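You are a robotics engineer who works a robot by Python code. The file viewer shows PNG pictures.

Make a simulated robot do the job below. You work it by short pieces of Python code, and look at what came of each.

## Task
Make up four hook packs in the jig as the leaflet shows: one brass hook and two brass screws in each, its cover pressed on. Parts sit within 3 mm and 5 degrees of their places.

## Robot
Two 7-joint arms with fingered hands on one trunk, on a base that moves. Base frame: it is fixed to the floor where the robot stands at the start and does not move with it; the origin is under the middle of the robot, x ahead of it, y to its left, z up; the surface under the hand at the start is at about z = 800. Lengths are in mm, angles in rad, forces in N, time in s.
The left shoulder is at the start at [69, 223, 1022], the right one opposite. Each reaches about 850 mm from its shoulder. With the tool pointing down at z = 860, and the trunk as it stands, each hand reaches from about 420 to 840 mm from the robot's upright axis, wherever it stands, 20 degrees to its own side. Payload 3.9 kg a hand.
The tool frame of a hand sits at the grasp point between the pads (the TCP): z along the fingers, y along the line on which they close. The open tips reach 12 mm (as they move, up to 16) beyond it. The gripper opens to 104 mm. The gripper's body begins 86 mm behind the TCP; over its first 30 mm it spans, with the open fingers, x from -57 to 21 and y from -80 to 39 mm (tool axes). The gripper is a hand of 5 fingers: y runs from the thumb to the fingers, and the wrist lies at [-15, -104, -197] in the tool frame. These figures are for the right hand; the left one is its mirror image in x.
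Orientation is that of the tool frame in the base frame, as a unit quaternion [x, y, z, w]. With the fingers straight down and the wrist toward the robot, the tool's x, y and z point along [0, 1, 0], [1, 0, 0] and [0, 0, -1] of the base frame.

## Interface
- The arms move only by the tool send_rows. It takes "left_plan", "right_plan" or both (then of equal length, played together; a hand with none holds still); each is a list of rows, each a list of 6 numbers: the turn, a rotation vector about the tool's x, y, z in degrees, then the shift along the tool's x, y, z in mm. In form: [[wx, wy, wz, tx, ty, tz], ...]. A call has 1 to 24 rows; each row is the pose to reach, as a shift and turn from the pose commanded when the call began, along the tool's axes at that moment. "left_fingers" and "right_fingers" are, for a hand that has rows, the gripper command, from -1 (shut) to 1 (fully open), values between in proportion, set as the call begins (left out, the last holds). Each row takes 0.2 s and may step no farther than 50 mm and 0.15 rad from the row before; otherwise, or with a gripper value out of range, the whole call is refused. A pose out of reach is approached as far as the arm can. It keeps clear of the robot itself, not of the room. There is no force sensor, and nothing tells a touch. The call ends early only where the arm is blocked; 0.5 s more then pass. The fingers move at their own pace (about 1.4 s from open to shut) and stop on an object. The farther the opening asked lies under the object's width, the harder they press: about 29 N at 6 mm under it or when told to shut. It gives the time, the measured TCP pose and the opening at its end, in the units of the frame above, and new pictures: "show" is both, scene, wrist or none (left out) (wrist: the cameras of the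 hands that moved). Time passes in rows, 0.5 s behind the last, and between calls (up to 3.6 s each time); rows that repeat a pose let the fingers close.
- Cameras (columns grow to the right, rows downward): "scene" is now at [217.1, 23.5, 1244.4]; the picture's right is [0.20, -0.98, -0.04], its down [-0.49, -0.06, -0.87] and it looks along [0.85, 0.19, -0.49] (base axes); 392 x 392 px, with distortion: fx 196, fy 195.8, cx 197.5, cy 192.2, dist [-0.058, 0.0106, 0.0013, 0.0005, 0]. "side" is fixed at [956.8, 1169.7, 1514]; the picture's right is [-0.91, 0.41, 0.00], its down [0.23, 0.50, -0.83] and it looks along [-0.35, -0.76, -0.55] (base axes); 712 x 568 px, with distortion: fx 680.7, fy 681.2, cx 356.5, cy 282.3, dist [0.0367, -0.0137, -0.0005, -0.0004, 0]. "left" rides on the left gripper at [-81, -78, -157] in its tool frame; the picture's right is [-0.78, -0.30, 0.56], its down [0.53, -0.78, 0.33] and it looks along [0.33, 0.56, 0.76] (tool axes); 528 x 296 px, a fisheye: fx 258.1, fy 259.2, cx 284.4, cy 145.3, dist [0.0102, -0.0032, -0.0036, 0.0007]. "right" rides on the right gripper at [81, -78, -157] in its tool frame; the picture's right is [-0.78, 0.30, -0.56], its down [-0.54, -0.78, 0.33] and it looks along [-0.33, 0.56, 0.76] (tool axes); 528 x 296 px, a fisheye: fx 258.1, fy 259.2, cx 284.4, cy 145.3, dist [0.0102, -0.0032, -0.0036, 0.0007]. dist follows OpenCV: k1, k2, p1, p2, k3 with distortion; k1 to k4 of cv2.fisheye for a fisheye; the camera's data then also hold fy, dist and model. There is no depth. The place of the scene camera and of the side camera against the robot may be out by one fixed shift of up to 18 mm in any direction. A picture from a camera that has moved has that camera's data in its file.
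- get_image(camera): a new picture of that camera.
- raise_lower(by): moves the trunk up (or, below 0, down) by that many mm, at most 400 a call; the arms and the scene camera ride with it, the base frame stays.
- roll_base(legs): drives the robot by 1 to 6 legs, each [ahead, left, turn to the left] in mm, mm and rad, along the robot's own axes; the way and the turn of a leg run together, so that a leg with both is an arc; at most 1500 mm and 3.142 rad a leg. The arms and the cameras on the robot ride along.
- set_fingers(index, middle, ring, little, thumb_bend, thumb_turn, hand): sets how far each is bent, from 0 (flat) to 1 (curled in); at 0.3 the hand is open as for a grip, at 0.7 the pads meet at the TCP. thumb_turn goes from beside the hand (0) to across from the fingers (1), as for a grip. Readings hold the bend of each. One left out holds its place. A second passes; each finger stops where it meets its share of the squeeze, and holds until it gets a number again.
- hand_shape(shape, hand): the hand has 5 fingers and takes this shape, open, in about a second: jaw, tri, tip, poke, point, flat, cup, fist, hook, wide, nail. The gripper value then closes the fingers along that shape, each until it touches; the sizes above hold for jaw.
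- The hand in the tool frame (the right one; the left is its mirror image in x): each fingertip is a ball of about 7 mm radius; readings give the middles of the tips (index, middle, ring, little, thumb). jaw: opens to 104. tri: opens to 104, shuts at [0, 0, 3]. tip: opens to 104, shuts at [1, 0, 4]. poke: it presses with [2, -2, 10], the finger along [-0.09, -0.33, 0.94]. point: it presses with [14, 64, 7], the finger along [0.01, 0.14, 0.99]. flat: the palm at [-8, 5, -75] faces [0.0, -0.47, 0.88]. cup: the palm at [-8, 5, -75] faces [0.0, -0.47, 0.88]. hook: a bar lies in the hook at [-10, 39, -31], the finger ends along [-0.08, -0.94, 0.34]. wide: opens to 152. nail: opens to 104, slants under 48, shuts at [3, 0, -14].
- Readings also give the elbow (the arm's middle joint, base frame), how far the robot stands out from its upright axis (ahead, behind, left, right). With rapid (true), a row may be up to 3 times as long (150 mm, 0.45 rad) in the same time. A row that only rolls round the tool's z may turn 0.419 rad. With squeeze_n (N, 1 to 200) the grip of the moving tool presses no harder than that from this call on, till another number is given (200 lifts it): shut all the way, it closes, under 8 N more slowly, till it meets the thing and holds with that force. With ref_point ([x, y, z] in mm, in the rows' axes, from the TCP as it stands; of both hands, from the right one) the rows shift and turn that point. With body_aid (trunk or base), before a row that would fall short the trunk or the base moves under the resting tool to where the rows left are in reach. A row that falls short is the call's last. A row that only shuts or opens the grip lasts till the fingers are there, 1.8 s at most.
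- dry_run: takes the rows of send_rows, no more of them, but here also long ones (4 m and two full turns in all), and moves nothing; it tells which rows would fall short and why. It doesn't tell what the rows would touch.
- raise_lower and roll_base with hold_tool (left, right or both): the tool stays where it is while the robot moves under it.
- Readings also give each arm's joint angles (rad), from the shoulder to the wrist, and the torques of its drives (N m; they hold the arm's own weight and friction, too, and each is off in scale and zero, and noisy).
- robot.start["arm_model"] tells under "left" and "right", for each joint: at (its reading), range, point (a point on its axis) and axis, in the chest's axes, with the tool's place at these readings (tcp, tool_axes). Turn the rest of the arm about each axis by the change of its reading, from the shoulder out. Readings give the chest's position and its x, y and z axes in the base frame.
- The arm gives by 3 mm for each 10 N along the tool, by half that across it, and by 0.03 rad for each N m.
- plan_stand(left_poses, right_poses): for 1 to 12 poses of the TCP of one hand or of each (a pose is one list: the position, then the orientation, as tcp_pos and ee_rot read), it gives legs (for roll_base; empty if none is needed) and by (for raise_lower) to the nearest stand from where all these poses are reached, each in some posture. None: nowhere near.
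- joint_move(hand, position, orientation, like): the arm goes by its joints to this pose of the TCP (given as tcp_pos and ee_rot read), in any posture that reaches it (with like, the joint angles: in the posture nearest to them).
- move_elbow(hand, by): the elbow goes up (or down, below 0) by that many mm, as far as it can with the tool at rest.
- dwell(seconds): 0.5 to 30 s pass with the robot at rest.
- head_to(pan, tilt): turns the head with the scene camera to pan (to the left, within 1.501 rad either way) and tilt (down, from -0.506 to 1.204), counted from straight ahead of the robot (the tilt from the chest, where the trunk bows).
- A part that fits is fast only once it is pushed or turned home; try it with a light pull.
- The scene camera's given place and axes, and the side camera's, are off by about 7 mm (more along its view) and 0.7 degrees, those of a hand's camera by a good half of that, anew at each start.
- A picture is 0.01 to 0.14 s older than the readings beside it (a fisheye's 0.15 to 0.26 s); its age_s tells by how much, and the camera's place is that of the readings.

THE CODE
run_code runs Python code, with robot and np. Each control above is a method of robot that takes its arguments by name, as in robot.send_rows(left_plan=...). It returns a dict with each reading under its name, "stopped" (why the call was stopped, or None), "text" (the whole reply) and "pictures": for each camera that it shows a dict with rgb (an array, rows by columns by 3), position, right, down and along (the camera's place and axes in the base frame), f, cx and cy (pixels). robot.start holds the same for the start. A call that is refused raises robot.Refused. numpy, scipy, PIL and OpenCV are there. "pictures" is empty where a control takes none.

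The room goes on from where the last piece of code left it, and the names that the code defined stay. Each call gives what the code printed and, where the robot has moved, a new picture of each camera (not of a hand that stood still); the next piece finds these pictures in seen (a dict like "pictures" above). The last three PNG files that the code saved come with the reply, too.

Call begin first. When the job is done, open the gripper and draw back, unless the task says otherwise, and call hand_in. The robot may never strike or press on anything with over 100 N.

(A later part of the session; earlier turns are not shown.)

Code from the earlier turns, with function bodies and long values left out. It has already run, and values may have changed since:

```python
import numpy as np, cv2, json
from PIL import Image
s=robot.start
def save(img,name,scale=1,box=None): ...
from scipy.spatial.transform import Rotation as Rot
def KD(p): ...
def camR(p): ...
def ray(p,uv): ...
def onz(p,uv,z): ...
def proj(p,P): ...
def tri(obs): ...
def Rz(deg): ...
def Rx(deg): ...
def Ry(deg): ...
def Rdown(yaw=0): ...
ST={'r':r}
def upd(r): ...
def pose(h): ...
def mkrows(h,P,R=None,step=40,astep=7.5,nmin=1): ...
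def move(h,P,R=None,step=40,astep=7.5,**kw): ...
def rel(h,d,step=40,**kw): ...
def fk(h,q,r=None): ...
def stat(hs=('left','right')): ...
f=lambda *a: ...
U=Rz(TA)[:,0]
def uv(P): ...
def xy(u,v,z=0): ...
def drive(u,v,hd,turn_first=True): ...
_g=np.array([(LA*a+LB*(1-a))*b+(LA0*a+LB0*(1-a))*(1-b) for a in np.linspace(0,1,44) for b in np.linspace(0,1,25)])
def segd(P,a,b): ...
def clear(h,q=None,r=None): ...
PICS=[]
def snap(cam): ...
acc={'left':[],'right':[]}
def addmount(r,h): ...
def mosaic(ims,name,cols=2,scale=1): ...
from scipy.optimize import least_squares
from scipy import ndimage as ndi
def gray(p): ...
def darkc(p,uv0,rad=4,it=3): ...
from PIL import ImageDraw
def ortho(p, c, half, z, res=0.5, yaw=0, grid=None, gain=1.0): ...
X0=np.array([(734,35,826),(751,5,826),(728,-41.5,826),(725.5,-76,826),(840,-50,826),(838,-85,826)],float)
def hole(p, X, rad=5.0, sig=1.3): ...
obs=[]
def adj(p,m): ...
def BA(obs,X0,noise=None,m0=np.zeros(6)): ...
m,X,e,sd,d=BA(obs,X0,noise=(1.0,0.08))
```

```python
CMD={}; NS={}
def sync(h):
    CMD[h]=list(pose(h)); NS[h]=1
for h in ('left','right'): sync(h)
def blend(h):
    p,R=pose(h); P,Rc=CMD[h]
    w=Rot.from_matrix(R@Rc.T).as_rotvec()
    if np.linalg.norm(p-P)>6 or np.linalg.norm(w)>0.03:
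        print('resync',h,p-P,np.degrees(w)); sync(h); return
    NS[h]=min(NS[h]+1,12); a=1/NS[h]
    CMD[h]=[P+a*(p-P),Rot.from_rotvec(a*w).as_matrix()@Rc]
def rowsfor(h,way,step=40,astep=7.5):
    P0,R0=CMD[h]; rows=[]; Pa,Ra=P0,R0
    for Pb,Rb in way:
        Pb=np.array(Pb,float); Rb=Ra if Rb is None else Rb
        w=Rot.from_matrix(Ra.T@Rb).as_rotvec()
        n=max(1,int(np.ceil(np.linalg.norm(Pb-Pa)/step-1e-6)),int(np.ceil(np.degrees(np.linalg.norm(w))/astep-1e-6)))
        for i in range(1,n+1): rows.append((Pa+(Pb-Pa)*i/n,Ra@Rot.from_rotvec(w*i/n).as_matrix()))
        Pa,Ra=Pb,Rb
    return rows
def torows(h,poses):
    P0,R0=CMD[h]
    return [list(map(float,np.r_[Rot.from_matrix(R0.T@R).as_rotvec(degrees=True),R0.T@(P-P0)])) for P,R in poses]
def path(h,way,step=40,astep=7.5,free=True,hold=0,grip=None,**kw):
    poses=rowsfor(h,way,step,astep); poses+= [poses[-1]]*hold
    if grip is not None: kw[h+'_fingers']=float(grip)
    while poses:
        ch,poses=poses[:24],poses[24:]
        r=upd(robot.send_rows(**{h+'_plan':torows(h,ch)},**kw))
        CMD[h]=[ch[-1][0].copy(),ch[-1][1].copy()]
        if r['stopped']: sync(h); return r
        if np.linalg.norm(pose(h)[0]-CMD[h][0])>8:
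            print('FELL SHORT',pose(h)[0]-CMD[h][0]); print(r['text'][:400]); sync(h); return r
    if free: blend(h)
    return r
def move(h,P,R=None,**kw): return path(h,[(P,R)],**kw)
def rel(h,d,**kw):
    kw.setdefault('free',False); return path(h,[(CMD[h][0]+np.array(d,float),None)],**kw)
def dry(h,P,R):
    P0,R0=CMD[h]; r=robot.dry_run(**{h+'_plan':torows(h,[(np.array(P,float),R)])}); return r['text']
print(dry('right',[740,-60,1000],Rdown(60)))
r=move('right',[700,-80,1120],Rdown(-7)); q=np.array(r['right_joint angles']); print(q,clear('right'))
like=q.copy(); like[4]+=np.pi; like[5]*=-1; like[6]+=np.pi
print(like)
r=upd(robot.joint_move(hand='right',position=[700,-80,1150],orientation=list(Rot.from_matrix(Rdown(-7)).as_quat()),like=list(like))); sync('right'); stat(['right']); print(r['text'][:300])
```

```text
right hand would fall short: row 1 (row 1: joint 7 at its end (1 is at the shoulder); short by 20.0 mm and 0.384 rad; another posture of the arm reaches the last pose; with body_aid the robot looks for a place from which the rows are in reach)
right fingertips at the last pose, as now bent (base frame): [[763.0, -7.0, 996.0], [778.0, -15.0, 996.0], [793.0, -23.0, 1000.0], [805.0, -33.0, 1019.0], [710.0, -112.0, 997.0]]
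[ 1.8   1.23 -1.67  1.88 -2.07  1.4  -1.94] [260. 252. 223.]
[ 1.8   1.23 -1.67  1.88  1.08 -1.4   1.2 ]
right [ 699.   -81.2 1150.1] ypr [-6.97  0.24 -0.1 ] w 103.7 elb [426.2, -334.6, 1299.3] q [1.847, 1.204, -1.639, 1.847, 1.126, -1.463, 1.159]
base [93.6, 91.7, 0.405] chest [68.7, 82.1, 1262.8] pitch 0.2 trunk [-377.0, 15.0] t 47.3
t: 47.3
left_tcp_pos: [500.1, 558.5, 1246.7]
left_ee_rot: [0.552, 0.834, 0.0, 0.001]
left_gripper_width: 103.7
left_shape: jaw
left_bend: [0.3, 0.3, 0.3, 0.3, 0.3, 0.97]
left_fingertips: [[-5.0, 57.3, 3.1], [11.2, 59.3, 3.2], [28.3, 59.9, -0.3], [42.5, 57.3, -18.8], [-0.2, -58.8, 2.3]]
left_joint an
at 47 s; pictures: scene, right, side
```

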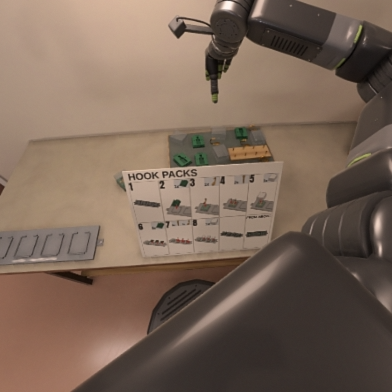

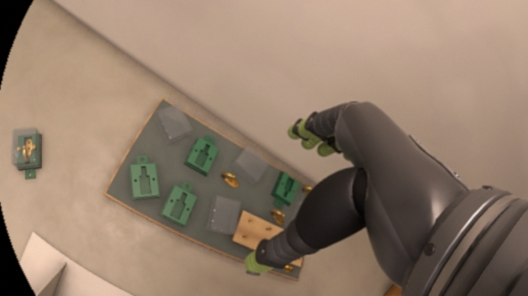

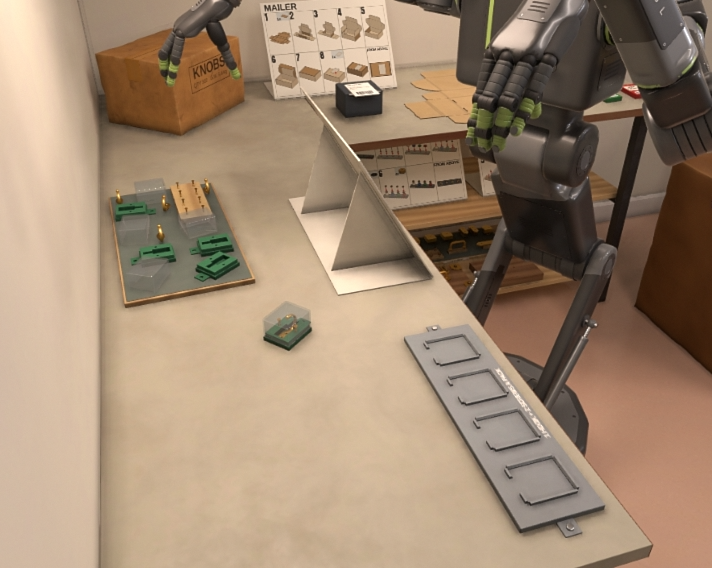

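```python
M0={}
M0['right']=(np.mean([a[0] for a in acc['right']],0),Rot.from_matrix([a[1] for a in acc['right']]).mean().as_matrix())
M0['right']=(np.array([81.3,-77.8,-157.4]),M0['right'][1])
M0['left']=(np.array([-81.3,-77.8,-157.4]),acc['left'][0][1])
def camat(h,P,R,M=None):
    t,Rc=(M or M0)[h]; p=dict(s['pictures'][h]); p['position']=np.array(P)+R@t; p['right'],p['down'],p['along']=(R@Rc).T; return p
def place_for_view(h,R,X,px,dist):
    p=camat(h,np.zeros(3),R); d=ray(p,px)[0]; return np.array(X)-d*dist-p['position']
def env(h,P,R):
    sg=1 if h=='right' else -1
    pts=np.array([(6,59,3,10),(-43,57,-19,10),(0,-60,2,10),(0,60,-45,20),(-40,60,-50,20),(-15,15,-90,40),(-15,-45,-130,45),(-15,-104,-197,60),(81,-78,-157,35)],float); pts[:,0]*=sg
    W=pts[:,:3]@R.T+P
    dl=min(np.linalg.norm(_g-w,axis=1).min()-r for w,r in zip(W,pts[:,3]))
    return np.round([dl,(928-W@U-pts[:,3]).min(),(W[:,2]-pts[:,3]).min()-800])
Xc=np.array([770,-35,822.])
cal=[]
for yaw,tx,ty,px,dist in [(-7,0,0,(170,170),300),(-35,0,0,(170,170),290),(-35,0,20,(120,150),290),(-7,20,0,(170,200),290),(20,20,15,(120,200),280),(20,-20,0,(190,110),290),(45,0,0,(170,170),290),(45,0,25,(100,150),270),(70,0,0,(170,170),290),(70,-15,-20,(200,110),290),(95,0,0,(170,170),290),(95,15,10,(150,190),290),(50,0,-25,(200,130),290),(10,0,-25,(200,130),290),(-20,-15,-15,(200,90),290),(-7,0,30,(90,120),270)]:
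    R=Rdown(yaw)@Rx(tx)@Ry(ty); P=place_for_view('right',R,Xc,px,dist); ev=env('right',P,R)
    print(yaw,tx,ty,P,ev,dry('right',P,R)[:90].replace('\n',' '))
    cal.append((P,R,ev))
```

```text
-7 0 0 [ 748.25 -108.61  950.6 ] [133.  92. 138.] every row is in reach right fingertips at the last pose, as now bent (base frame): [[808.0
-35 0 0 [718.6  -91.67 941.06] [105. 131. 128.] every row is in reach right fingertips at the last pose, as now bent (base frame): [[771.0
-35 0 20 [ 677.08 -172.76  886.86] [ 21. 170.  75.] every row is in reach right fingertips at the last pose, as now bent (base frame): [[730.0
-7 20 0 [ 821.89 -101.65  933.86] [270.   7. 101.] every row is in reach right fingertips at the last pose, as now bent (base frame): [[878.0
20 20 15 [ 885.59 -135.26  888.76] [346. -73.  57.] right hand would fall short: row 1 (row 1: the arm is stretched; short by 75.0 mm and 0.14
20 -20 0 [ 709.87 -154.96  883.98] [ 42. 132.  52.] every row is in reach right fingertips at the last pose, as now bent (base frame): [[762.0
45 0 0 [816.88 -95.46 941.06] [195.  17. 128.] every row is in reach right fingertips at the last pose, as now bent (base frame): [[856.0
45 0 25 [ 907.78 -144.52  848.54] [347. -93.  37.] right hand would fall short: row 1 (row 1: the arm is stretched; short by 116.0 mm and 0.3
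70 0 0 [838.04 -69.98 941.06] [228.  15. 128.] right hand would fall short: row 1 (row 1: the arm is stretched; short by 9.0 mm and 0.052
70 -15 -20 [ 779.77 -147.21  910.14] [129.  83.  83.] every row is in reach right fingertips at the last pose, as now bent (base frame): [[797.0
95 0 0 [846.45 -37.95 941.06] [266. -13. 128.] right hand would fall short: row 1 (row 1: the arm is stretched; short by 44.0 mm and 0.29
95 15 10 [870.31  21.34 923.33] [300. -52.  96.] right hand would fall short: row 1 (row 1: the arm is stretched; short by 92.0 mm and 0.52
50 0 -25 [748.92 -95.57 940.29] [ 75. 106. 125.] every row is in reach right fingertips at the last pose, as now bent (base frame): [[785.0
10 0 -25 [714.92 -67.85 940.29] [ 75. 128. 125.] every row is in reach right fingertips at the last pose, as now bent (base frame): [[773.0
-20 -15 -15 [638.8  -63.68 895.41] [-42. 218.  68.] every row is in reach right fingertips at the last pose, as now bent (base frame): [[696.0
-7 0 30 [ 751.32 -225.4   811.57] [158.  75.  -3.] every row is in reach right fingertips at the last pose, as now bent (base frame): [[812.0
at 47 s; pictures: scene, side
```

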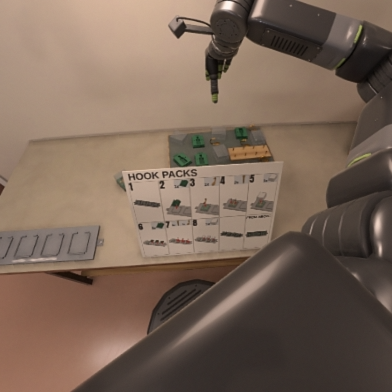

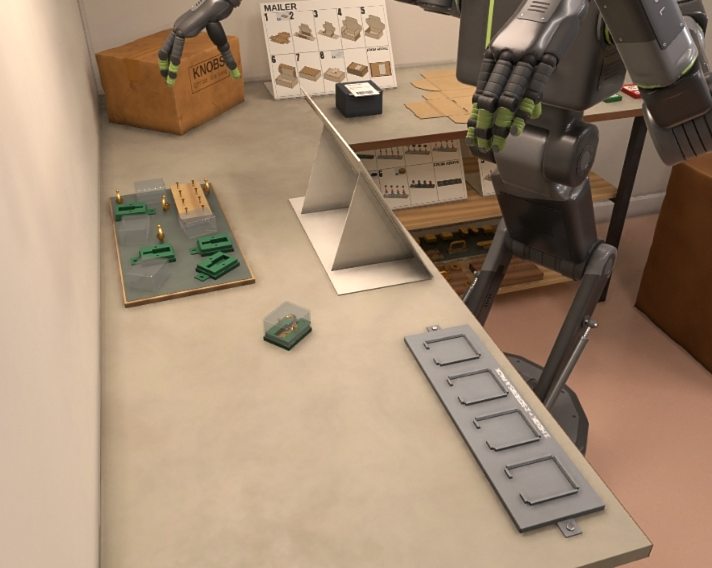

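```python
rng=np.random.default_rng(0)
Xh=X.copy()
poly=np.array([(238,275),(240,245),(290,205),(280,120),(345,92),(390,100),(470,180),(528,195),(528,296),(385,296),(360,235),(270,285)],np.float32)
def vis(p,X):
    q=proj(p,X); return np.array([(40<a<500 and 12<b<284 and cv2.pointPolygonTest(poly,(float(a),float(b)),True)<-6) for a,b in q])
cal=[]
for yaw in np.r_[np.linspace(-35,85,12),np.linspace(80,-30,12)]:
    for t in range(500):
        R=Rdown(yaw)@Rx(rng.uniform(-25,25))@Ry(rng.uniform(-28,28)); P=np.array([rng.uniform(700,790),rng.uniform(-170,0),rng.uniform(900,950)])
        ev=env('right',P,R)
        if ev[0]<100 or ev[1]<50 or ev[2]<85: continue
        if vis(camat('right',P,R),Xh).sum()<5: continue
        W=P+R@np.array([-15,-104,-197.])
        if np.linalg.norm(W-fk('right',ST['r']['right_joint angles'])[0][1])>590: continue
        cal.append((P,R)); break
print(len(cal))
move('right',[740,-90,1000],Rdown(-20))
CAL=[]
for P,R in cal:
    if not dry('right',P,R).startswith('every'): print('skip'); continue
    r=move('right',P,R,hold=1); p=snap('right'); p['cmd']=(P,R); CAL.append(p['id']); c=clear('right')
    print(p['id'],pose('right')[0]-P,c,end=' | ')
    if c.min()<90: print('close'); break
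move('right',[740,-90,960],Rdown(-7)); stat(['right'])
```

```text
24
11 [-0.99  0.89 -0.56] [212. 171. 192.] | 12 [ 0.45  0.18 -0.85] [189. 183. 260.] | 13 [ 1.54  1.15 -0.47] [194. 166. 175.] | 14 [1.21 1.46 0.22] [199. 162. 196.] | 15 [ 0.71  0.12 -0.43] [207. 193. 258.] | 16 [ 1.63 -1.1   0.49] [180. 155. 180.] | 17 [ 0.47 -1.02 -0.2 ] [225. 167. 199.] | 18 [-0.65 -0.68 -0.64] [198. 156. 222.] | 19 [-0.65  0.47  0.07] [179. 167. 288.] | 20 [ 0.86 -0.02  1.01] [212. 191. 237.] | 21 [-0.92  1.26 -0.32] [152. 137. 273.] | 22 [-0.34 -0.81 -0.79] [187. 162. 213.] | 23 [-1.53  1.23 -0.78] [200. 159. 240.] | 24 [ 0.07 -2.   -0.23] [210. 181. 247.] | 25 [ 0.64 -0.9  -0.58] [178. 156. 243.] | 26 [-0.6  -0.61 -0.72] [205. 187. 264.] | 27 [0.56 1.61 0.91] [216. 187. 214.] | 28 [0.53 0.53 0.68] [217. 127. 164.] | 29 [-0.12 -0.82  0.41] [207. 191. 274.] | 30 [-1.2  -0.8   0.95] [217. 146. 194.] | 31 [ 0.95 -0.07 -0.54] [210. 176. 190.] | 32 [0.29 1.52 1.07] [204. 194. 224.] | 33 [ 0.22 -0.51 -1.26] [209. 182. 218.] | 34 [ 0.06 -0.07 -0.15] [221. 164. 201.] | right [739.4 -88.9 960.8] ypr [-6.81 -0.34 -0.3 ] w 103.7 elb [449.4, -305.4, 1265.6] q [1.592, 1.115, -1.95, 1.656, 0.855, -0.986, 1.391]
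base [93.6, 91.7, 0.405] chest [67.9, 83.1, 1267.3] pitch 0.1 trunk [-381.0, 10.0] t 85.4
at 85 s; pictures: scene, right, side
```

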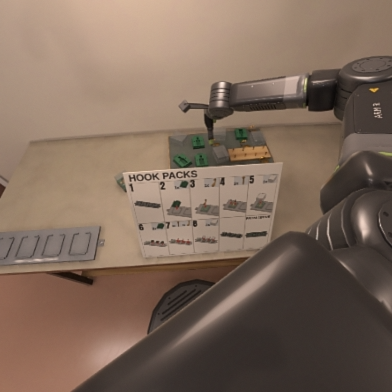

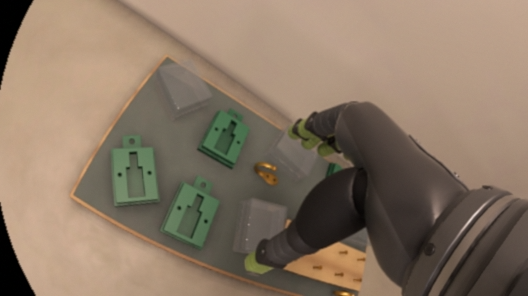

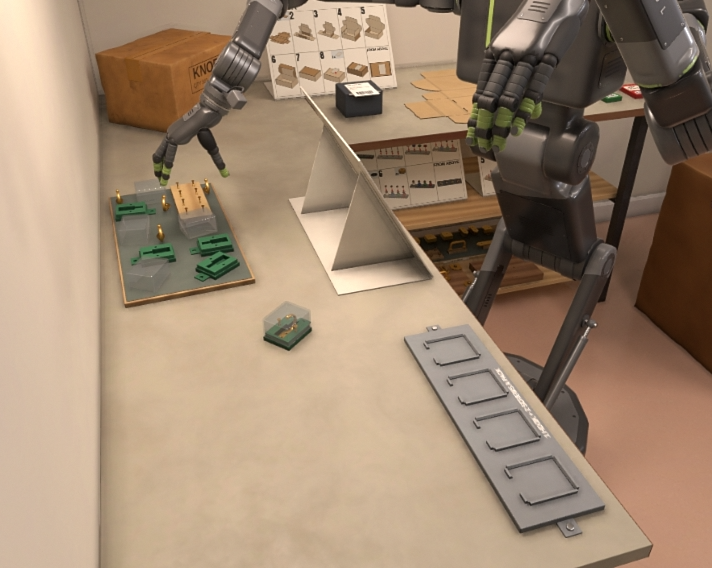

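```python
obs2=list(obs)
for i in CAL:
    p=adj(PICS[i],m)
    for j,X in enumerate(Xh):
        if not vis(p,X)[0]: continue
        q,P,d,ok=hole(p,X,rad=4)
        if ok and d>8: obs2.append((i,j,q))
print(len(obs2))
m,X,e,sd,d=BA(obs2,Xh,noise=(0.8,0.06),m0=m); print(m,sd);print(X);print(np.sqrt((e**2).mean()),np.abs(e).max(),d.std(0))
Xh=X.copy(); MC={'right':m.copy()}
print([np.linalg.norm(X[2*k]-X[2*k+1]) for k in range(3)])
vs=sorted({o[0] for o in obs2}); T=[];T2=[];Rr=[]
for k,v in enumerate(vs):
    if v not in CAL: continue
    pt=adj(PICS[v],m+d[k]); P,R=PICS[v]['cmd']; P2,R2=PICS[v]['tool']['right']
    T.append(np.r_[R.T@(pt['position']-P),Rot.from_matrix(M0['right'][1].T@R.T@camR(pt)).as_rotvec(degrees=True)])
    T2.append(np.r_[R2.T@(pt['position']-P2),Rot.from_matrix(M0['right'][1].T@R2.T@camR(pt)).as_rotvec(degrees=True)])
T=np.array(T);T2=np.array(T2)
print('vs cmd',T.mean(0),T.std(0)); print('vs reading',T2.mean(0),T2.std(0))
```

```text
165
[ 0.93  0.05 -7.74 -0.   -0.15 -0.15] [0.67 0.48 0.84 0.09 0.08 0.1 ]
[[730.56  37.29 828.47]
 [747.59   7.18 828.56]
 [724.56 -39.41 828.44]
 [722.   -73.99 828.13]
 [838.42 -47.78 827.88]
 [836.04 -82.44 827.44]]
0.8800340197448935 9.661180659918614 [1.5  1.38 1.21 0.04 0.03 0.03]
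[np.float64(34.596337499411604), np.float64(34.68103302348509), np.float64(34.745509773737986)]
vs cmd [  83.67  -81.66 -163.35    0.04   -0.2    -0.17] [1.22 2.02 1.02 0.17 0.16 0.16]
vs reading [  83.49  -81.82 -163.42    0.05   -0.19   -0.15] [1.68 1.75 1.03 0.09 0.07 0.09]
at 85 s; pictures: none, as the robot has not moved
```

```python
for v in vs:
    print(v,[(o[1],round(float(np.linalg.norm(ee)),1)) for o,ee in zip(obs2,e) if o[0]==v and np.linalg.norm(ee)>0.4],d[vs.index(v)][:3],end='\n')
```

```text
0 [(5, 0.4)] [ 4.7  -2.16 -4.52]
1 [] [ 0.27  1.25 -0.04]
2 [] [-0.44  0.32  0.61]
3 [] [0.99 1.12 1.24]
4 [] [-0.15 -0.46 -0.65]
5 [] [-0.24  0.1  -0.3 ]
6 [] [ 0.91 -0.71  1.16]
7 [] [0.1  0.37 0.66]
11 [] [-0.56 -1.48 -0.01]
12 [] [ 0.35 -0.29 -1.46]
13 [] [ 0.63 -0.27  0.43]
14 [] [1.25 0.19 0.66]
15 [(2, 0.4), (3, 9.7)] [ 0.52 -3.02 -0.29]
16 [] [-1.37 -0.35  0.22]
17 [] [-0.82 -0.18 -0.85]
18 [] [0.71 1.16 0.82]
19 [] [ 0.45 -0.57 -0.26]
20 [] [-0.38  0.2  -0.43]
21 [(0, 2.5), (1, 0.6), (2, 2.1), (3, 5.7), (4, 1.1)] [-0.33 -2.95  2.44]
22 [] [-0.04  0.87 -0.56]
23 [(2, 0.9), (3, 5.8), (4, 1.2), (5, 4.4)] [0.53 0.98 1.87]
24 [] [-0.5   0.72 -0.37]
25 [(0, 0.8), (2, 7.5), (4, 0.7)] [-0.41 -4.38  0.4 ]
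26 [] [ 0.13 -0.15 -0.21]
27 [] [-0.36  0.45 -0.01]
28 [] [ 0.1   0.68 -0.14]
29 [(0, 0.8), (1, 0.9)] [-5.48  0.29 -1.2 ]
30 [] [-1.21  2.91 -1.56]
31 [] [-0.49  0.25 -0.  ]
32 [] [1.87 0.17 0.63]
33 [] [-2.26 -0.34 -1.57]
34 [] [0.48 0.47 0.87]
at 85 s; pictures: none, as the robot has not moved
```

```python
ims=[]
for v in (0,15,21,23,25,29):
    p=adj(PICS[v],m); im=ortho(p,(780,-25),85,828,0.4); I=Image.fromarray(im); D=ImageDraw.Draw(I)
    for o in obs2:
        if o[0]==v:
            P=onz(p,o[2],828)[0]; x=(-25+85-P[1])/0.4; y=(780+85-P[0])/0.4; D.ellipse([x-2,y-2,x+2,y+2],outline=(255,0,0))
    for P in Xh:
        x=(-25+85-P[1])/0.4; y=(780+85-P[0])/0.4; D.ellipse([x-2,y-2,x+2,y+2],outline=(255,255,0))
    ims.append(np.array(I))
mosaic(ims,'a.png',3)
```

```text
at 85 s; pictures: a.png
```

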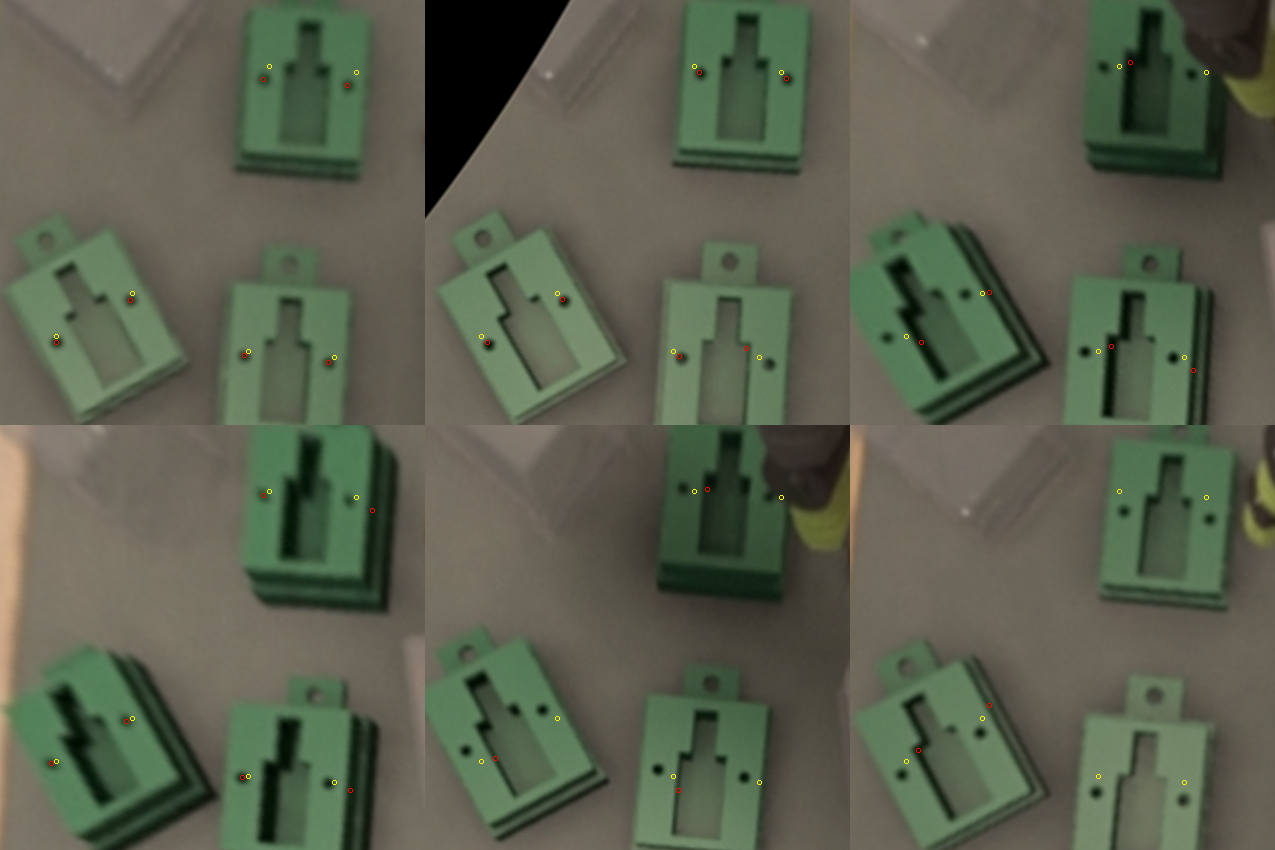

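```python
def blobmap(p,c,H,z,res=0.5):
    g=ortho(p,c,H,z,res)[:,:,1].astype(float); g=np.log(g+10)
    # ring-min blobness: darkest of ring minus centre
    gs=ndi.gaussian_filter(g,0.8/res); rr=3.8/res
    ring=np.array([ndi.shift(gs,(rr*np.sin(a),rr*np.cos(a)),order=1,mode='nearest') for a in np.arange(12)*np.pi/6])
    return ring.min(0)-gs
def findholes(p,Xs,H=12):
    ok=vis(p,Xs); res=0.5
    if ok.sum()<1: return []
    B=sum(np.clip(blobmap(p,X,H+5,X[2],res),0,None) for X,o in zip(Xs,ok) if o)
    B=ndi.gaussian_filter(B,2); v,u=np.unravel_index(B.argmax(),B.shape); sh=np.array([H+5-v*res,H+5-u*res,0])
    out=[]
    for j,X in enumerate(Xs):
        if not ok[j]: continue
        b=blobmap(p,X+sh,8,X[2],res); yy,xx=np.mgrid[:32,:32]; b=np.where((xx-16)**2+(yy-16)**2<49,b,-1)
        v,u=np.unravel_index(b.argmax(),b.shape)
        if b.max()<0.1: continue
        q,P,d,o=hole(p,X+sh+np.array([8-v*res,8-u*res,0]),rad=1.2)
        if o: out.append((j,q))
    return out
obs2=[]
for i in list(range(8))+CAL:
    obs2+=[(i,j,q) for j,q in findholes(adj(PICS[i],m),Xh)]
print(len(obs2))
m,X,e,sd,d=BA(obs2,Xh,noise=(1.0,0.1),m0=m); print(m,sd);print(X);print(np.sqrt((e**2).mean()),np.abs(e).max(),d.std(0))
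vs=sorted({o[0] for o in obs2})
for k,v in enumerate(vs):
    print(v,sum(o[0]==v for o in obs2),camR(PICS[v])@d[k,:3],d[k,3:],[(o[1],round(float(np.linalg.norm(ee)),1)) for o,ee in zip(obs2,e) if o[0]==v and np.linalg.norm(ee)>0.3])
```

```text
169
[  2.06  -0.98 -11.95  -0.17   0.03  -0.16] [0.76 0.53 0.97 0.1  0.09 0.11]
[[729.5   37.99 832.27]
 [746.53   7.75 832.15]
 [723.34 -38.85 832.14]
 [720.68 -73.5  832.14]
 [837.22 -47.45 831.86]
 [834.65 -82.09 831.84]]
0.12287885371262841 1.447716452361803 [1.06 1.2  1.38 0.1  0.07 0.19]
0 6 [-0.04 -0.05  7.39] [0.09 0.12 0.08] [(5, 0.3)]
1 2 [-0.61 -0.14 -0.11] [-0.03 -0.01 -0.01] []
2 6 [-0.08 -0.01 -0.76] [ 0.05  0.   -0.04] []
3 4 [-0.26 -1.49 -0.44] [-0.01  0.05 -0.04] []
4 2 [-0.07  0.95  0.72] [ 0.04 -0.05  0.01] []
5 6 [-0.52  0.79  0.33] [ 0.01 -0.05  0.03] []
6 4 [ 1.4   1.4  -0.17] [0.06 0.02 0.01] []
7 4 [-0.04 -0.67 -0.66] [-0.03  0.03  0.03] []
11 5 [ 0.38 -0.15  0.06] [0.03 0.01 0.  ] []
12 6 [-0.57  1.01  1.34] [-0.04 -0.04  0.03] []
13 6 [-0.02 -0.44 -0.07] [ 0.03  0.02 -0.06] []
14 6 [ 0.32 -1.36  0.41] [ 0.01  0.07 -0.04] []
15 6 [ 1.02  1.91 -0.59] [-0.04 -0.05  0.44] [(3, 0.3)]
16 5 [ 0.3   0.81 -1.09] [ 0.01 -0.03  0.06] []
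17 5 [-0.72  0.03  0.3 ] [-0.04 -0.03  0.03] []
18 6 [ 1.29  0.09 -0.44] [-0.    0.03  0.04] []
19 6 [-0.4   1.68  0.53] [ 0.09 -0.05  0.02] []
20 6 [-0.28 -0.53  0.21] [-0.02 -0.02  0.02] []
21 5 [ 0.1  -0.32 -0.63] [-0.43  0.04 -0.  ] [(0, 0.4), (2, 0.3), (3, 0.5), (4, 0.4)]
22 6 [0.77 0.25 0.46] [-0.04  0.08  0.05] []
23 6 [ 0.07 -0.86  0.86] [-0.06  0.06  0.12] []
24 6 [-0.2   0.1  -0.21] [ 0.07 -0.02 -0.13] []
25 5 [-2.92 -3.21  1.25] [ 0.06 -0.14 -0.85] [(4, 0.3)]
26 5 [-0.51  0.27  0.19] [-0.   -0.04  0.08] []
27 6 [ 0.16 -0.31 -0.13] [ 0.03  0.   -0.04] []
28 6 [0.6  0.48 0.3 ] [ 0.04  0.03 -0.01] []
29 5 [ 4.15  1.4  -0.3 ] [ 0.2   0.13 -0.49] [(0, 0.5), (4, 1.5)]
30 6 [-2.12  0.6  -2.17] [-0.13 -0.23 -0.01] [(4, 0.3)]
31 6 [-0.94 -0.79 -0.15] [-0.03 -0.01 -0.03] []
32 5 [-0.18 -1.45  0.01] [-0.03  0.05 -0.03] []
33 5 [-0.67  1.63 -0.4 ] [-0.03 -0.08 -0.03] []
34 6 [ 0.03 -0.48 -0.69] [-0.04  0.03  0.04] []
at 85 s; pictures: none, as the robot has not moved
```

```python
def look(cam,dw=1.0):
    if dw: upd(robot.dwell(seconds=dw))
    p=snap(cam); p['cmd']={h:(CMD[h][0].copy(),CMD[h][1].copy()) for h in CMD}; return p
CAL=[]
for P,R in cal+[(np.array([750,-110,1030.]),Rdown(-7)),(np.array([760,-130,1080.]),Rdown(20)),(np.array([760,-120,905.]),Rdown(-7))]:
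    r=move('right',P,R,hold=1); p=look('right'); CAL.append(p['id']); c=clear('right')
    if c.min()<90: print('close'); break
move('right',[740,-90,960],Rdown(-7)); stat(['right'])
obs2=[]
for i in CAL:
    obs2+=[(i,j,q) for j,q in findholes(adj(PICS[i],m*0.3),Xh-[0,0,7])]
print(len(obs2))
m,X,e,sd,d=BA(obs2,Xh,noise=(0.8,0.06),m0=m); print(m,sd);print(X);print(np.sqrt((e**2).mean()),np.abs(e).max(),d.std(0))
vs=sorted({o[0] for o in obs2})
for k,v in enumerate(vs):
    print(v,sum(o[0]==v for o in obs2),camR(PICS[v])@d[k,:3],d[k,3:],[(o[1],round(float(np.linalg.norm(ee)),1)) for o,ee in zip(obs2,e) if o[0]==v and np.linalg.norm(ee)>0.3])
```

```text
right [740.4 -90.6 960.2] ypr [-7.22 -0.09 -0.08] w 103.7 elb [448.9, -310.8, 1268.1] q [1.525, 1.114, -1.89, 1.637, 0.834, -0.983, 1.389]
base [93.6, 91.7, 0.405] chest [68.1, 82.6, 1279.1] pitch 0.1 trunk [-394.0, -3.0] t 155.2
153
[ -0.17  -0.47 -10.31  -0.08   0.07  -0.21] [0.62 0.48 0.79 0.1  0.08 0.11]
[[729.7   38.53 828.1 ]
 [746.92   8.18 828.01]
 [723.62 -38.81 828.22]
 [721.   -73.64 828.27]
 [838.27 -47.23 828.  ]
 [835.73 -82.07 827.95]]
0.05223739075070316 0.19735148298505578 [0.66 0.53 0.5  0.02 0.02 0.01]
35 5 [-0.   -0.33  0.43] [0.   0.01 0.01] []
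36 6 [-0.82  0.62 -0.83] [-0.02 -0.02 -0.02] []
37 6 [0.71 0.97 0.02] [ 0.03 -0.01 -0.  ] []
38 6 [ 0.09 -0.14 -1.33] [ 0.   -0.01 -0.02] []
39 6 [-0.12  1.07  0.68] [ 0.04 -0.01 -0.01] []
40 5 [ 0.05 -0.62 -0.16] [-0.01  0.   -0.01] []
41 5 [0.81 0.3  0.41] [-0.    0.01  0.02] []
42 6 [-0.11 -0.35  0.35] [-0.01  0.01  0.  ] []
43 6 [-0.01 -0.4   0.48] [-0.01  0.01  0.  ] []
44 6 [-0.19  0.41 -0.33] [ 0.01 -0.01  0.02] []
45 5 [ 0.64 -0.46 -0.13] [-0.01  0.01 -0.  ] []
46 6 [-0.81 -1.05 -0.71] [-0.03 -0.02  0.02] []
47 6 [-0.89  0.57  0.09] [ 0.03 -0.01 -0.02] []
48 6 [ 0.79 -0.63  0.78] [-0.04  0.03  0.01] []
49 5 [ 0.91  1.27 -0.46] [0.03 0.01 0.01] []
50 5 [ 0.11 -0.3  -0.05] [-0.02  0.    0.02] []
51 6 [-1.09  0.17 -0.67] [-0.   -0.03  0.  ] []
52 6 [-0.17 -0.22  0.03] [-0.01  0.    0.  ] []
53 5 [-0.38  0.56  0.16] [ 0.   -0.03  0.  ] []
54 6 [-0.21  0.05 -0.38] [-0.01 -0.01 -0.01] []
55 6 [ 0.34 -0.62  1.39] [ 0.    0.03 -0.  ] []
56 5 [ 0.37 -0.    0.42] [ 0.02  0.01 -0.02] []
57 5 [ 0.31 -0.03 -0.19] [-0.01  0.01  0.02] []
58 6 [-0.34 -1.05  0.59] [-0.01  0.02 -0.01] []
59 6 [-0.48 -0.22  0.07] [-0.02  0.   -0.  ] []
60 6 [ 0.84  0.54 -0.04] [0.03 0.01 0.01] []
61 6 [-0.11 -0.08 -0.64] [-0.   -0.01 -0.02] []
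at 155 s; pictures: scene, side
```

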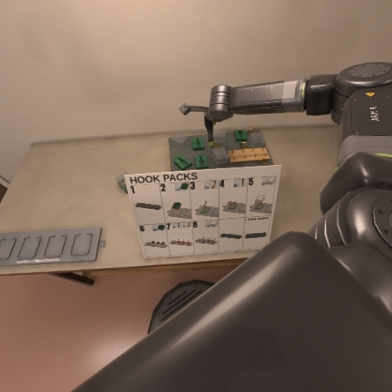

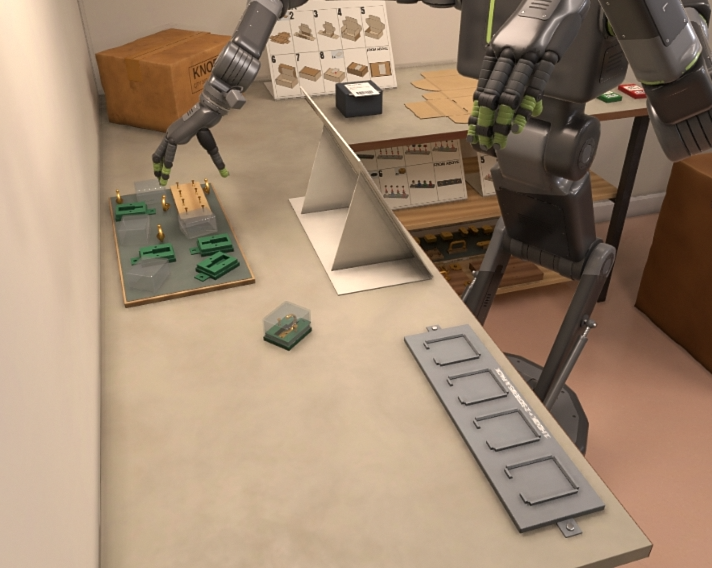

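```python
def BA(obs,X0,noise=(0.7,0.04),m0=np.zeros(6)):
    vs=sorted({o[0] for o in obs}); n=len(X0)
    by={v:([o[1] for o in obs if o[0]==v],np.array([o[2] for o in obs if o[0]==v])) for v in vs}
    def f(x):
        m=x[:6]; X=x[6:6+3*n].reshape(n,3); e=[]
        d=x[6+3*n:].reshape(-1,6)
        for k,v in enumerate(vs): e.append(((proj(adj(PICS[v],m+d[k]),X[by[v][0]])-by[v][1])/0.1).ravel())
        e.append(m/np.array([4,4,12,.4,.4,.4])); e.append((d/np.array([noise[0]]*3+[noise[1]]*3)).ravel())
        return np.concatenate(e)
    x0=np.r_[m0,np.ravel(X0),np.zeros(6*len(vs))]
    so=least_squares(f,x0,loss='soft_l1',f_scale=2.5)
    cov=np.linalg.inv(so.jac.T@so.jac)
    return so.x[:6],so.x[6:6+3*n].reshape(n,3),so.fun[:2*len(obs)].reshape(-1,2)*0.1,np.sqrt(np.diag(cov))[:6],so.x[6+3*n:].reshape(-1,6)
m,X,e,sd,d=BA(obs2,X,m0=m); print(m,sd);print(X);print(np.sqrt((e**2).mean()),d.std(0))
Xh=X.copy(); MC={'right':m.copy()}; OBS_R=obs2
T=[];T2=[];T3=[]
for k,v in enumerate(vs):
    pt=adj(PICS[v],m+d[k]); P,R=PICS[v]['cmd']['right']; P2,R2=PICS[v]['tool']['right']
    T.append(np.r_[R.T@(pt['position']-P),Rot.from_matrix(R.T@camR(pt)@M0['right'][1].T).as_rotvec(degrees=True)])
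    T2.append(np.r_[R2.T@(pt['position']-P2),Rot.from_matrix(R2.T@camR(pt)@M0['right'][1].T).as_rotvec(degrees=True)])
    T3.append(np.r_[R2.T@(PICS[v]['position']-P2),Rot.from_matrix(R2.T@camR(PICS[v])@M0['right'][1].T).as_rotvec(degrees=True)])
T=np.array(T);T2=np.array(T2);T3=np.array(T3)
print('vs cmd',T.mean(0),T.std(0)); print('vs reading',T2.mean(0),T2.std(0)); print('given vs reading',T3.mean(0),T3.std(0))
MT={'right':(T2.mean(0)[:3],Rot.from_rotvec(T2.mean(0)[3:],degrees=True).as_matrix()@M0['right'][1])}
def toolcam(p):
    q=camat(p['cam'],np.zeros(3),np.eye(3),MT); q['rgb']=p['rgb']; return q
def overlay(p,name,box,scale,pts=(),lines=(),circ=()):
    x0,y0,x1,y1=box; I=Image.fromarray(p['rgb'][y0:y1,x0:x1]).resize((int((x1-x0)*scale),int((y1-y0)*scale)),Image.BICUBIC); D=ImageDraw.Draw(I)
    tf=lambda q:(np.array(q)+0.5-[x0,y0])*scale
    for P in pts:
        x,y=tf(proj(p,P)[0]); D.line([x-4,y,x+4,y],fill=(255,0,0)); D.line([x,y-4,x,y+4],fill=(255,0,0))
    for L in lines:
        L=np.array(L,float); LL=np.vstack([np.linspace(a,b,6) for a,b in zip(L[:-1],L[1:])]); D.line([tuple(a) for a in tf(proj(p,LL))],fill=(255,255,0))
    for P,rad in circ:
        x,y=tf(proj(p,P)[0]); rr=rad/np.linalg.norm(P-p['position'])*p['f']*scale; D.ellipse([x-rr,y-rr,x+rr,y+rr],outline=(0,255,255))
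    if name: I.save(name)
    return np.array(I)
p=PICS[CAL[-1]]; overlay(toolcam(p),'a.png',(220,90,380,296),5,circ=[(t,7) for t in p['tips']['right']]);
```

```text
[ -0.17  -0.61 -10.66  -0.11   0.09  -0.22] [0.48 0.35 0.66 0.07 0.05 0.08]
[[729.65  38.61 828.12]
 [746.88   8.24 828.04]
 [723.55 -38.79 828.27]
 [720.93 -73.65 828.33]
 [838.31 -47.23 828.05]
 [835.77 -82.11 828.02]]
0.046847786169405936 [0.72 0.55 0.57 0.02 0.01 0.02]
vs cmd [  84.95  -83.3  -165.53    0.09   -0.16   -0.13] [0.65 0.67 0.71 0.12 0.12 0.14]
vs reading [  85.1   -83.28 -165.61    0.07   -0.16   -0.09] [0.83 0.68 0.49 0.07 0.08 0.06]
given vs reading [  81.08  -77.81 -157.39   -0.04    0.06   -0.01] [0.99 0.87 0.74 0.07 0.08 0.06]
at 155 s; pictures: a.png
```

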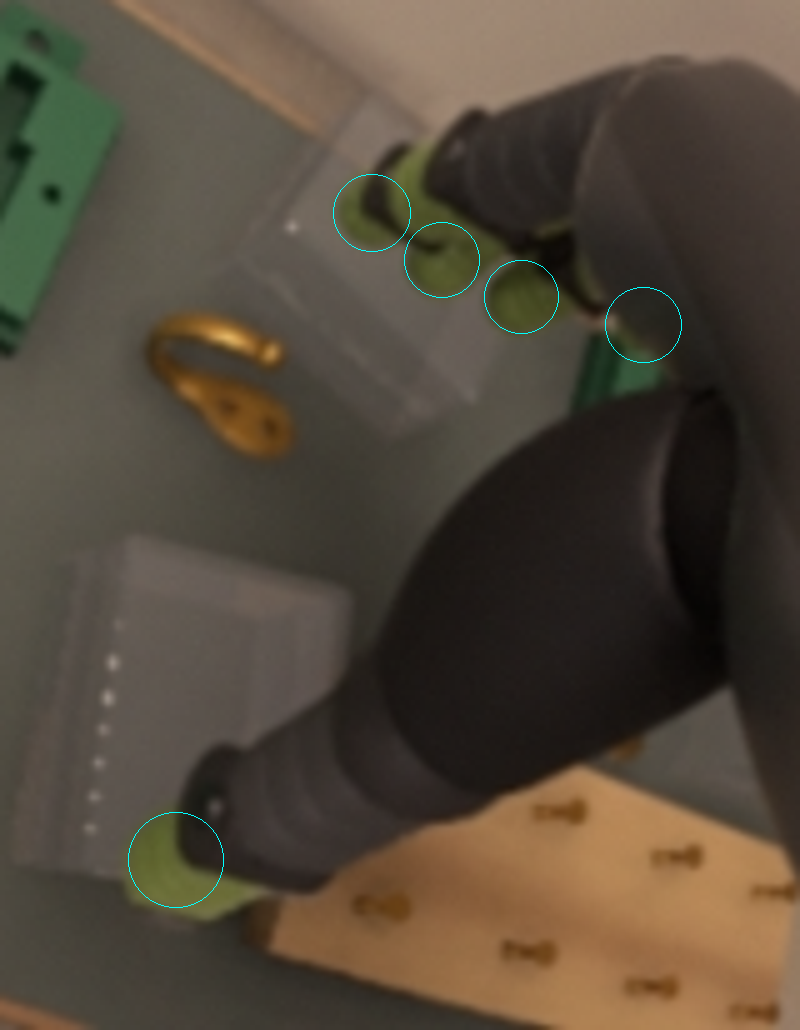

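```python
def tc(p,usecmd=True):
    h=p['cam']
    if h not in MC: return p
    q=adj(p,MC[h])
    if h in MT:
        L=[q['position'],p['tool'][h][0]+p['tool'][h][1]@MT[h][0]]
        if usecmd and 'cmd' in p and isinstance(p['cmd'],dict):
            c=p['cmd'][h][0]+p['cmd'][h][1]@MT[h][0]
            if np.linalg.norm(c-np.mean(L,0))<3: L.append(c)
        q['position']=np.mean(L,0)
    return q
SV=[]
for P,R in [([760,-250,900],Rdown(-7)),([750,-340,900],Rdown(-7)),([730,-420,900],Rdown(-7)),([770,-390,890],Rdown(15)),([790,-220,890],Rdown(-7))]:
    print(env('right',np.array(P,float),R),end=' ')
    r=move('right',P,R); p=look('right'); SV.append(p['id']); print(p['id'],clear('right'))
mosaic([ortho(tc(PICS[i]),(770,-235),(135,175),812,0.5,grid=20) for i in (SV[0],SV[1],SV[2],SV[3])],'a.png',2)
```

```text
[143.  64.  87.] 62 [243. 164. 201.]
[167.  63.  87.] 63 [260. 193. 226.]
[196.  73.  87.] 64 [270. 227. 266.]
[207.  27.  77.] 65 [212. 199. 303.]
[166.  38.  77.] 66 [220. 165. 223.]
at 166 s; pictures: scene, right, side, a.png
```

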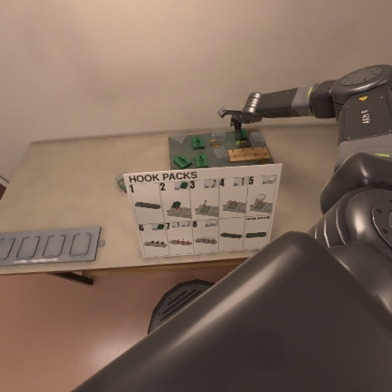

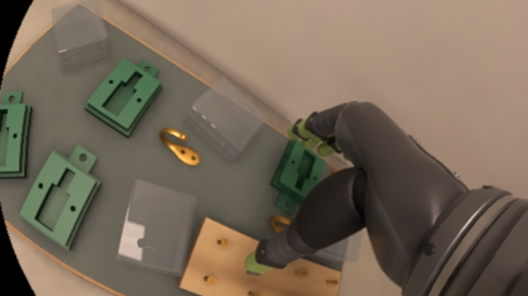

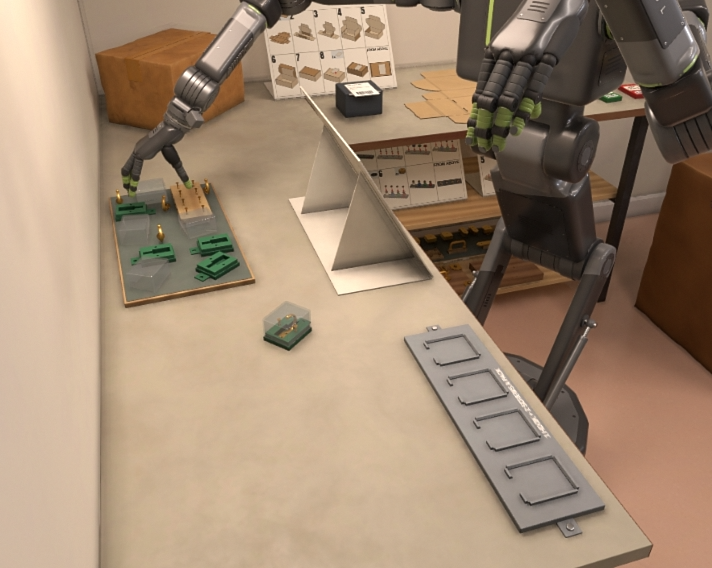

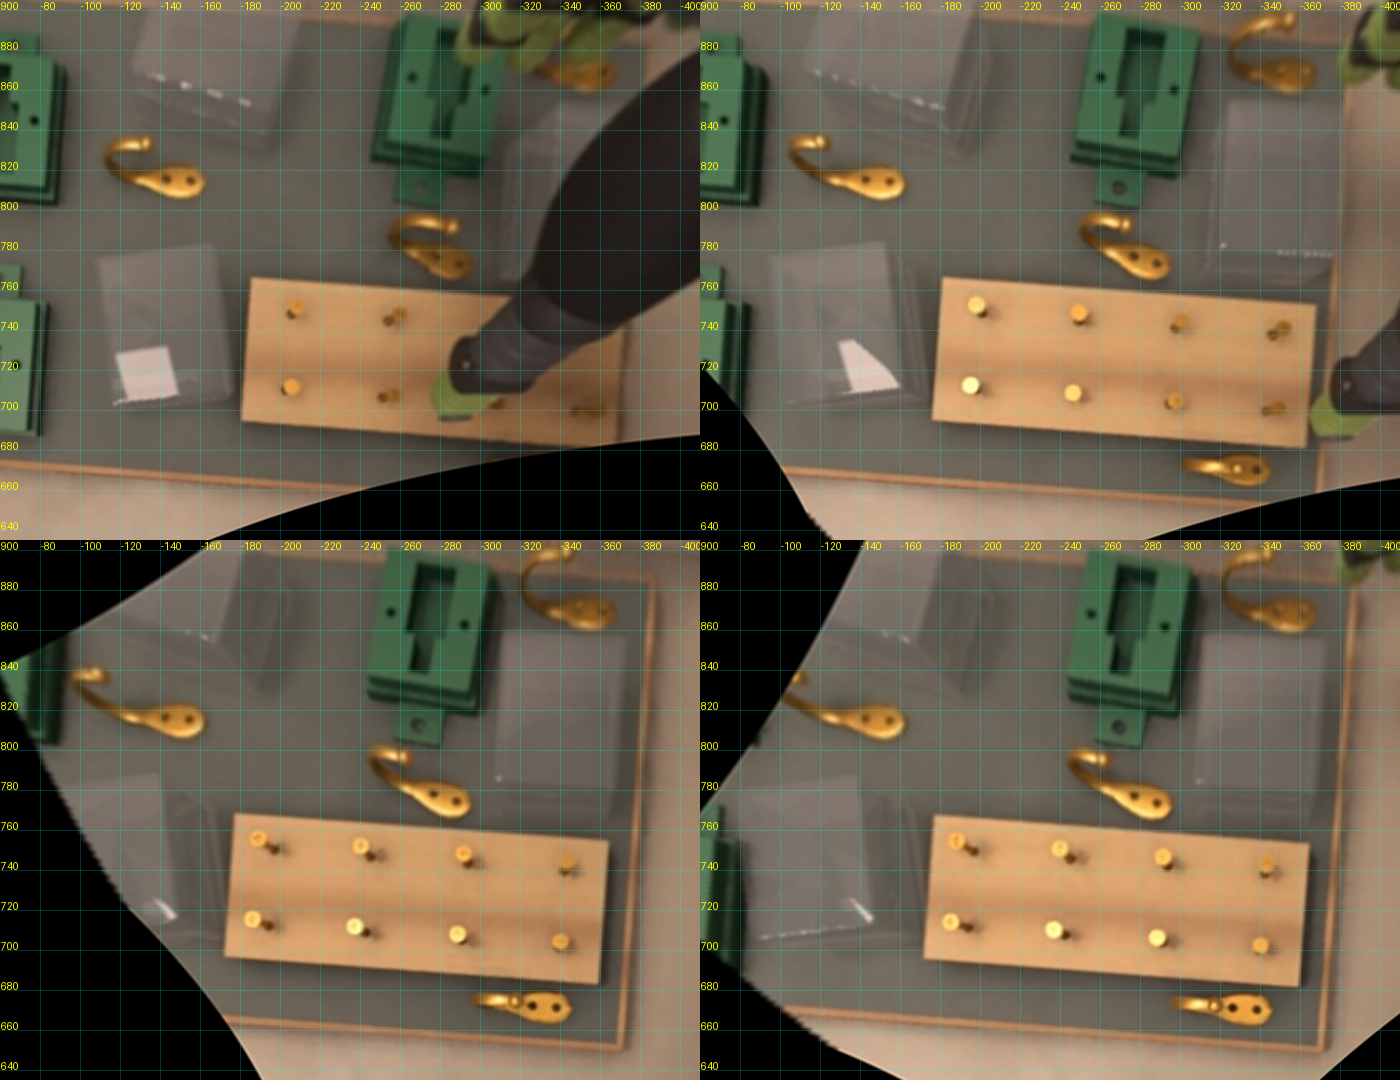

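```python
CAMS={v:adj(PICS[v],m+d[k]) for k,v in enumerate(vs)}
def trayframe(XL,XR):
    c=(XL+XR)/2; dv=XL-XR; yaw=np.degrees(np.arctan2(dv[1],dv[0]))-90; return c,yaw
TR=[trayframe(Xh[2*k],Xh[2*k+1]) for k in range(3)]; print(TR)
def lortho(p,c,yaw,half,z,res=0.2,grid=10,off=(0,0)):
    hx,hy=(half,half) if np.isscalar(half) else half
    cc=np.array([c[0],c[1],0])+Rz(yaw)@np.array([off[0],off[1],0])
    return ortho(p,cc,(hx,hy),z,res,yaw)
def gridit(im,half,res,grid=10,off=(0,0)):
    hx,hy=(half,half) if np.isscalar(half) else half
    I=Image.fromarray(im.astype(np.uint8)); D=ImageDraw.Draw(I,'RGBA')
    for g in np.arange(-300,1500,grid):
        y=(off[0]+hx-g)/res
        if 0<=y<im.shape[0]: D.line([(0,y),(im.shape[1],y)],fill=(0,255,255,60)); D.text((1,y-10),'%d'%g,fill=(255,255,0,255))
        x=(off[1]+hy-g)/res
        if 0<=x<im.shape[1]: D.line([(x,0),(x,im.shape[0])],fill=(0,255,255,60)); D.text((x+1,0),'%d'%g,fill=(255,255,0,255))
    return np.array(I)
ims=[]
for z in (828.1,816,812):
    st=[]
    for k in (0,1):
        for v in vs:
            p=CAMS[v]
            if vis(p,Xh[2*k:2*k+2]).all() and np.linalg.norm(p['position']-TR[k][0])<330: st.append(lortho(p,TR[k][0],TR[k][1],(48,35),z,0.15,off=(8,0)))
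    ims.append(gridit(np.clip(np.median(st,0)*1.5,0,255),(48,35),0.15,off=(8,0)))
mosaic(ims,'a.png',3)
p=tc(PICS[SV[4]]); p5=tc(PICS[SV[0]])
mosaic([overlay(p,None,(10,120,130,260),5),overlay(tc(PICS[SV[1]]),None,(130,70,250,210),5)],'b.png',2)
```

```text
[(array([738.27,  23.43, 828.08]), np.float64(29.564798786931988)), (array([722.24, -56.22, 828.3 ]), np.float64(-4.3049886805993225)), (array([837.04, -64.67, 828.03]), np.float64(-4.172892417463601))]
at 166 s; pictures: a.png, b.png
```

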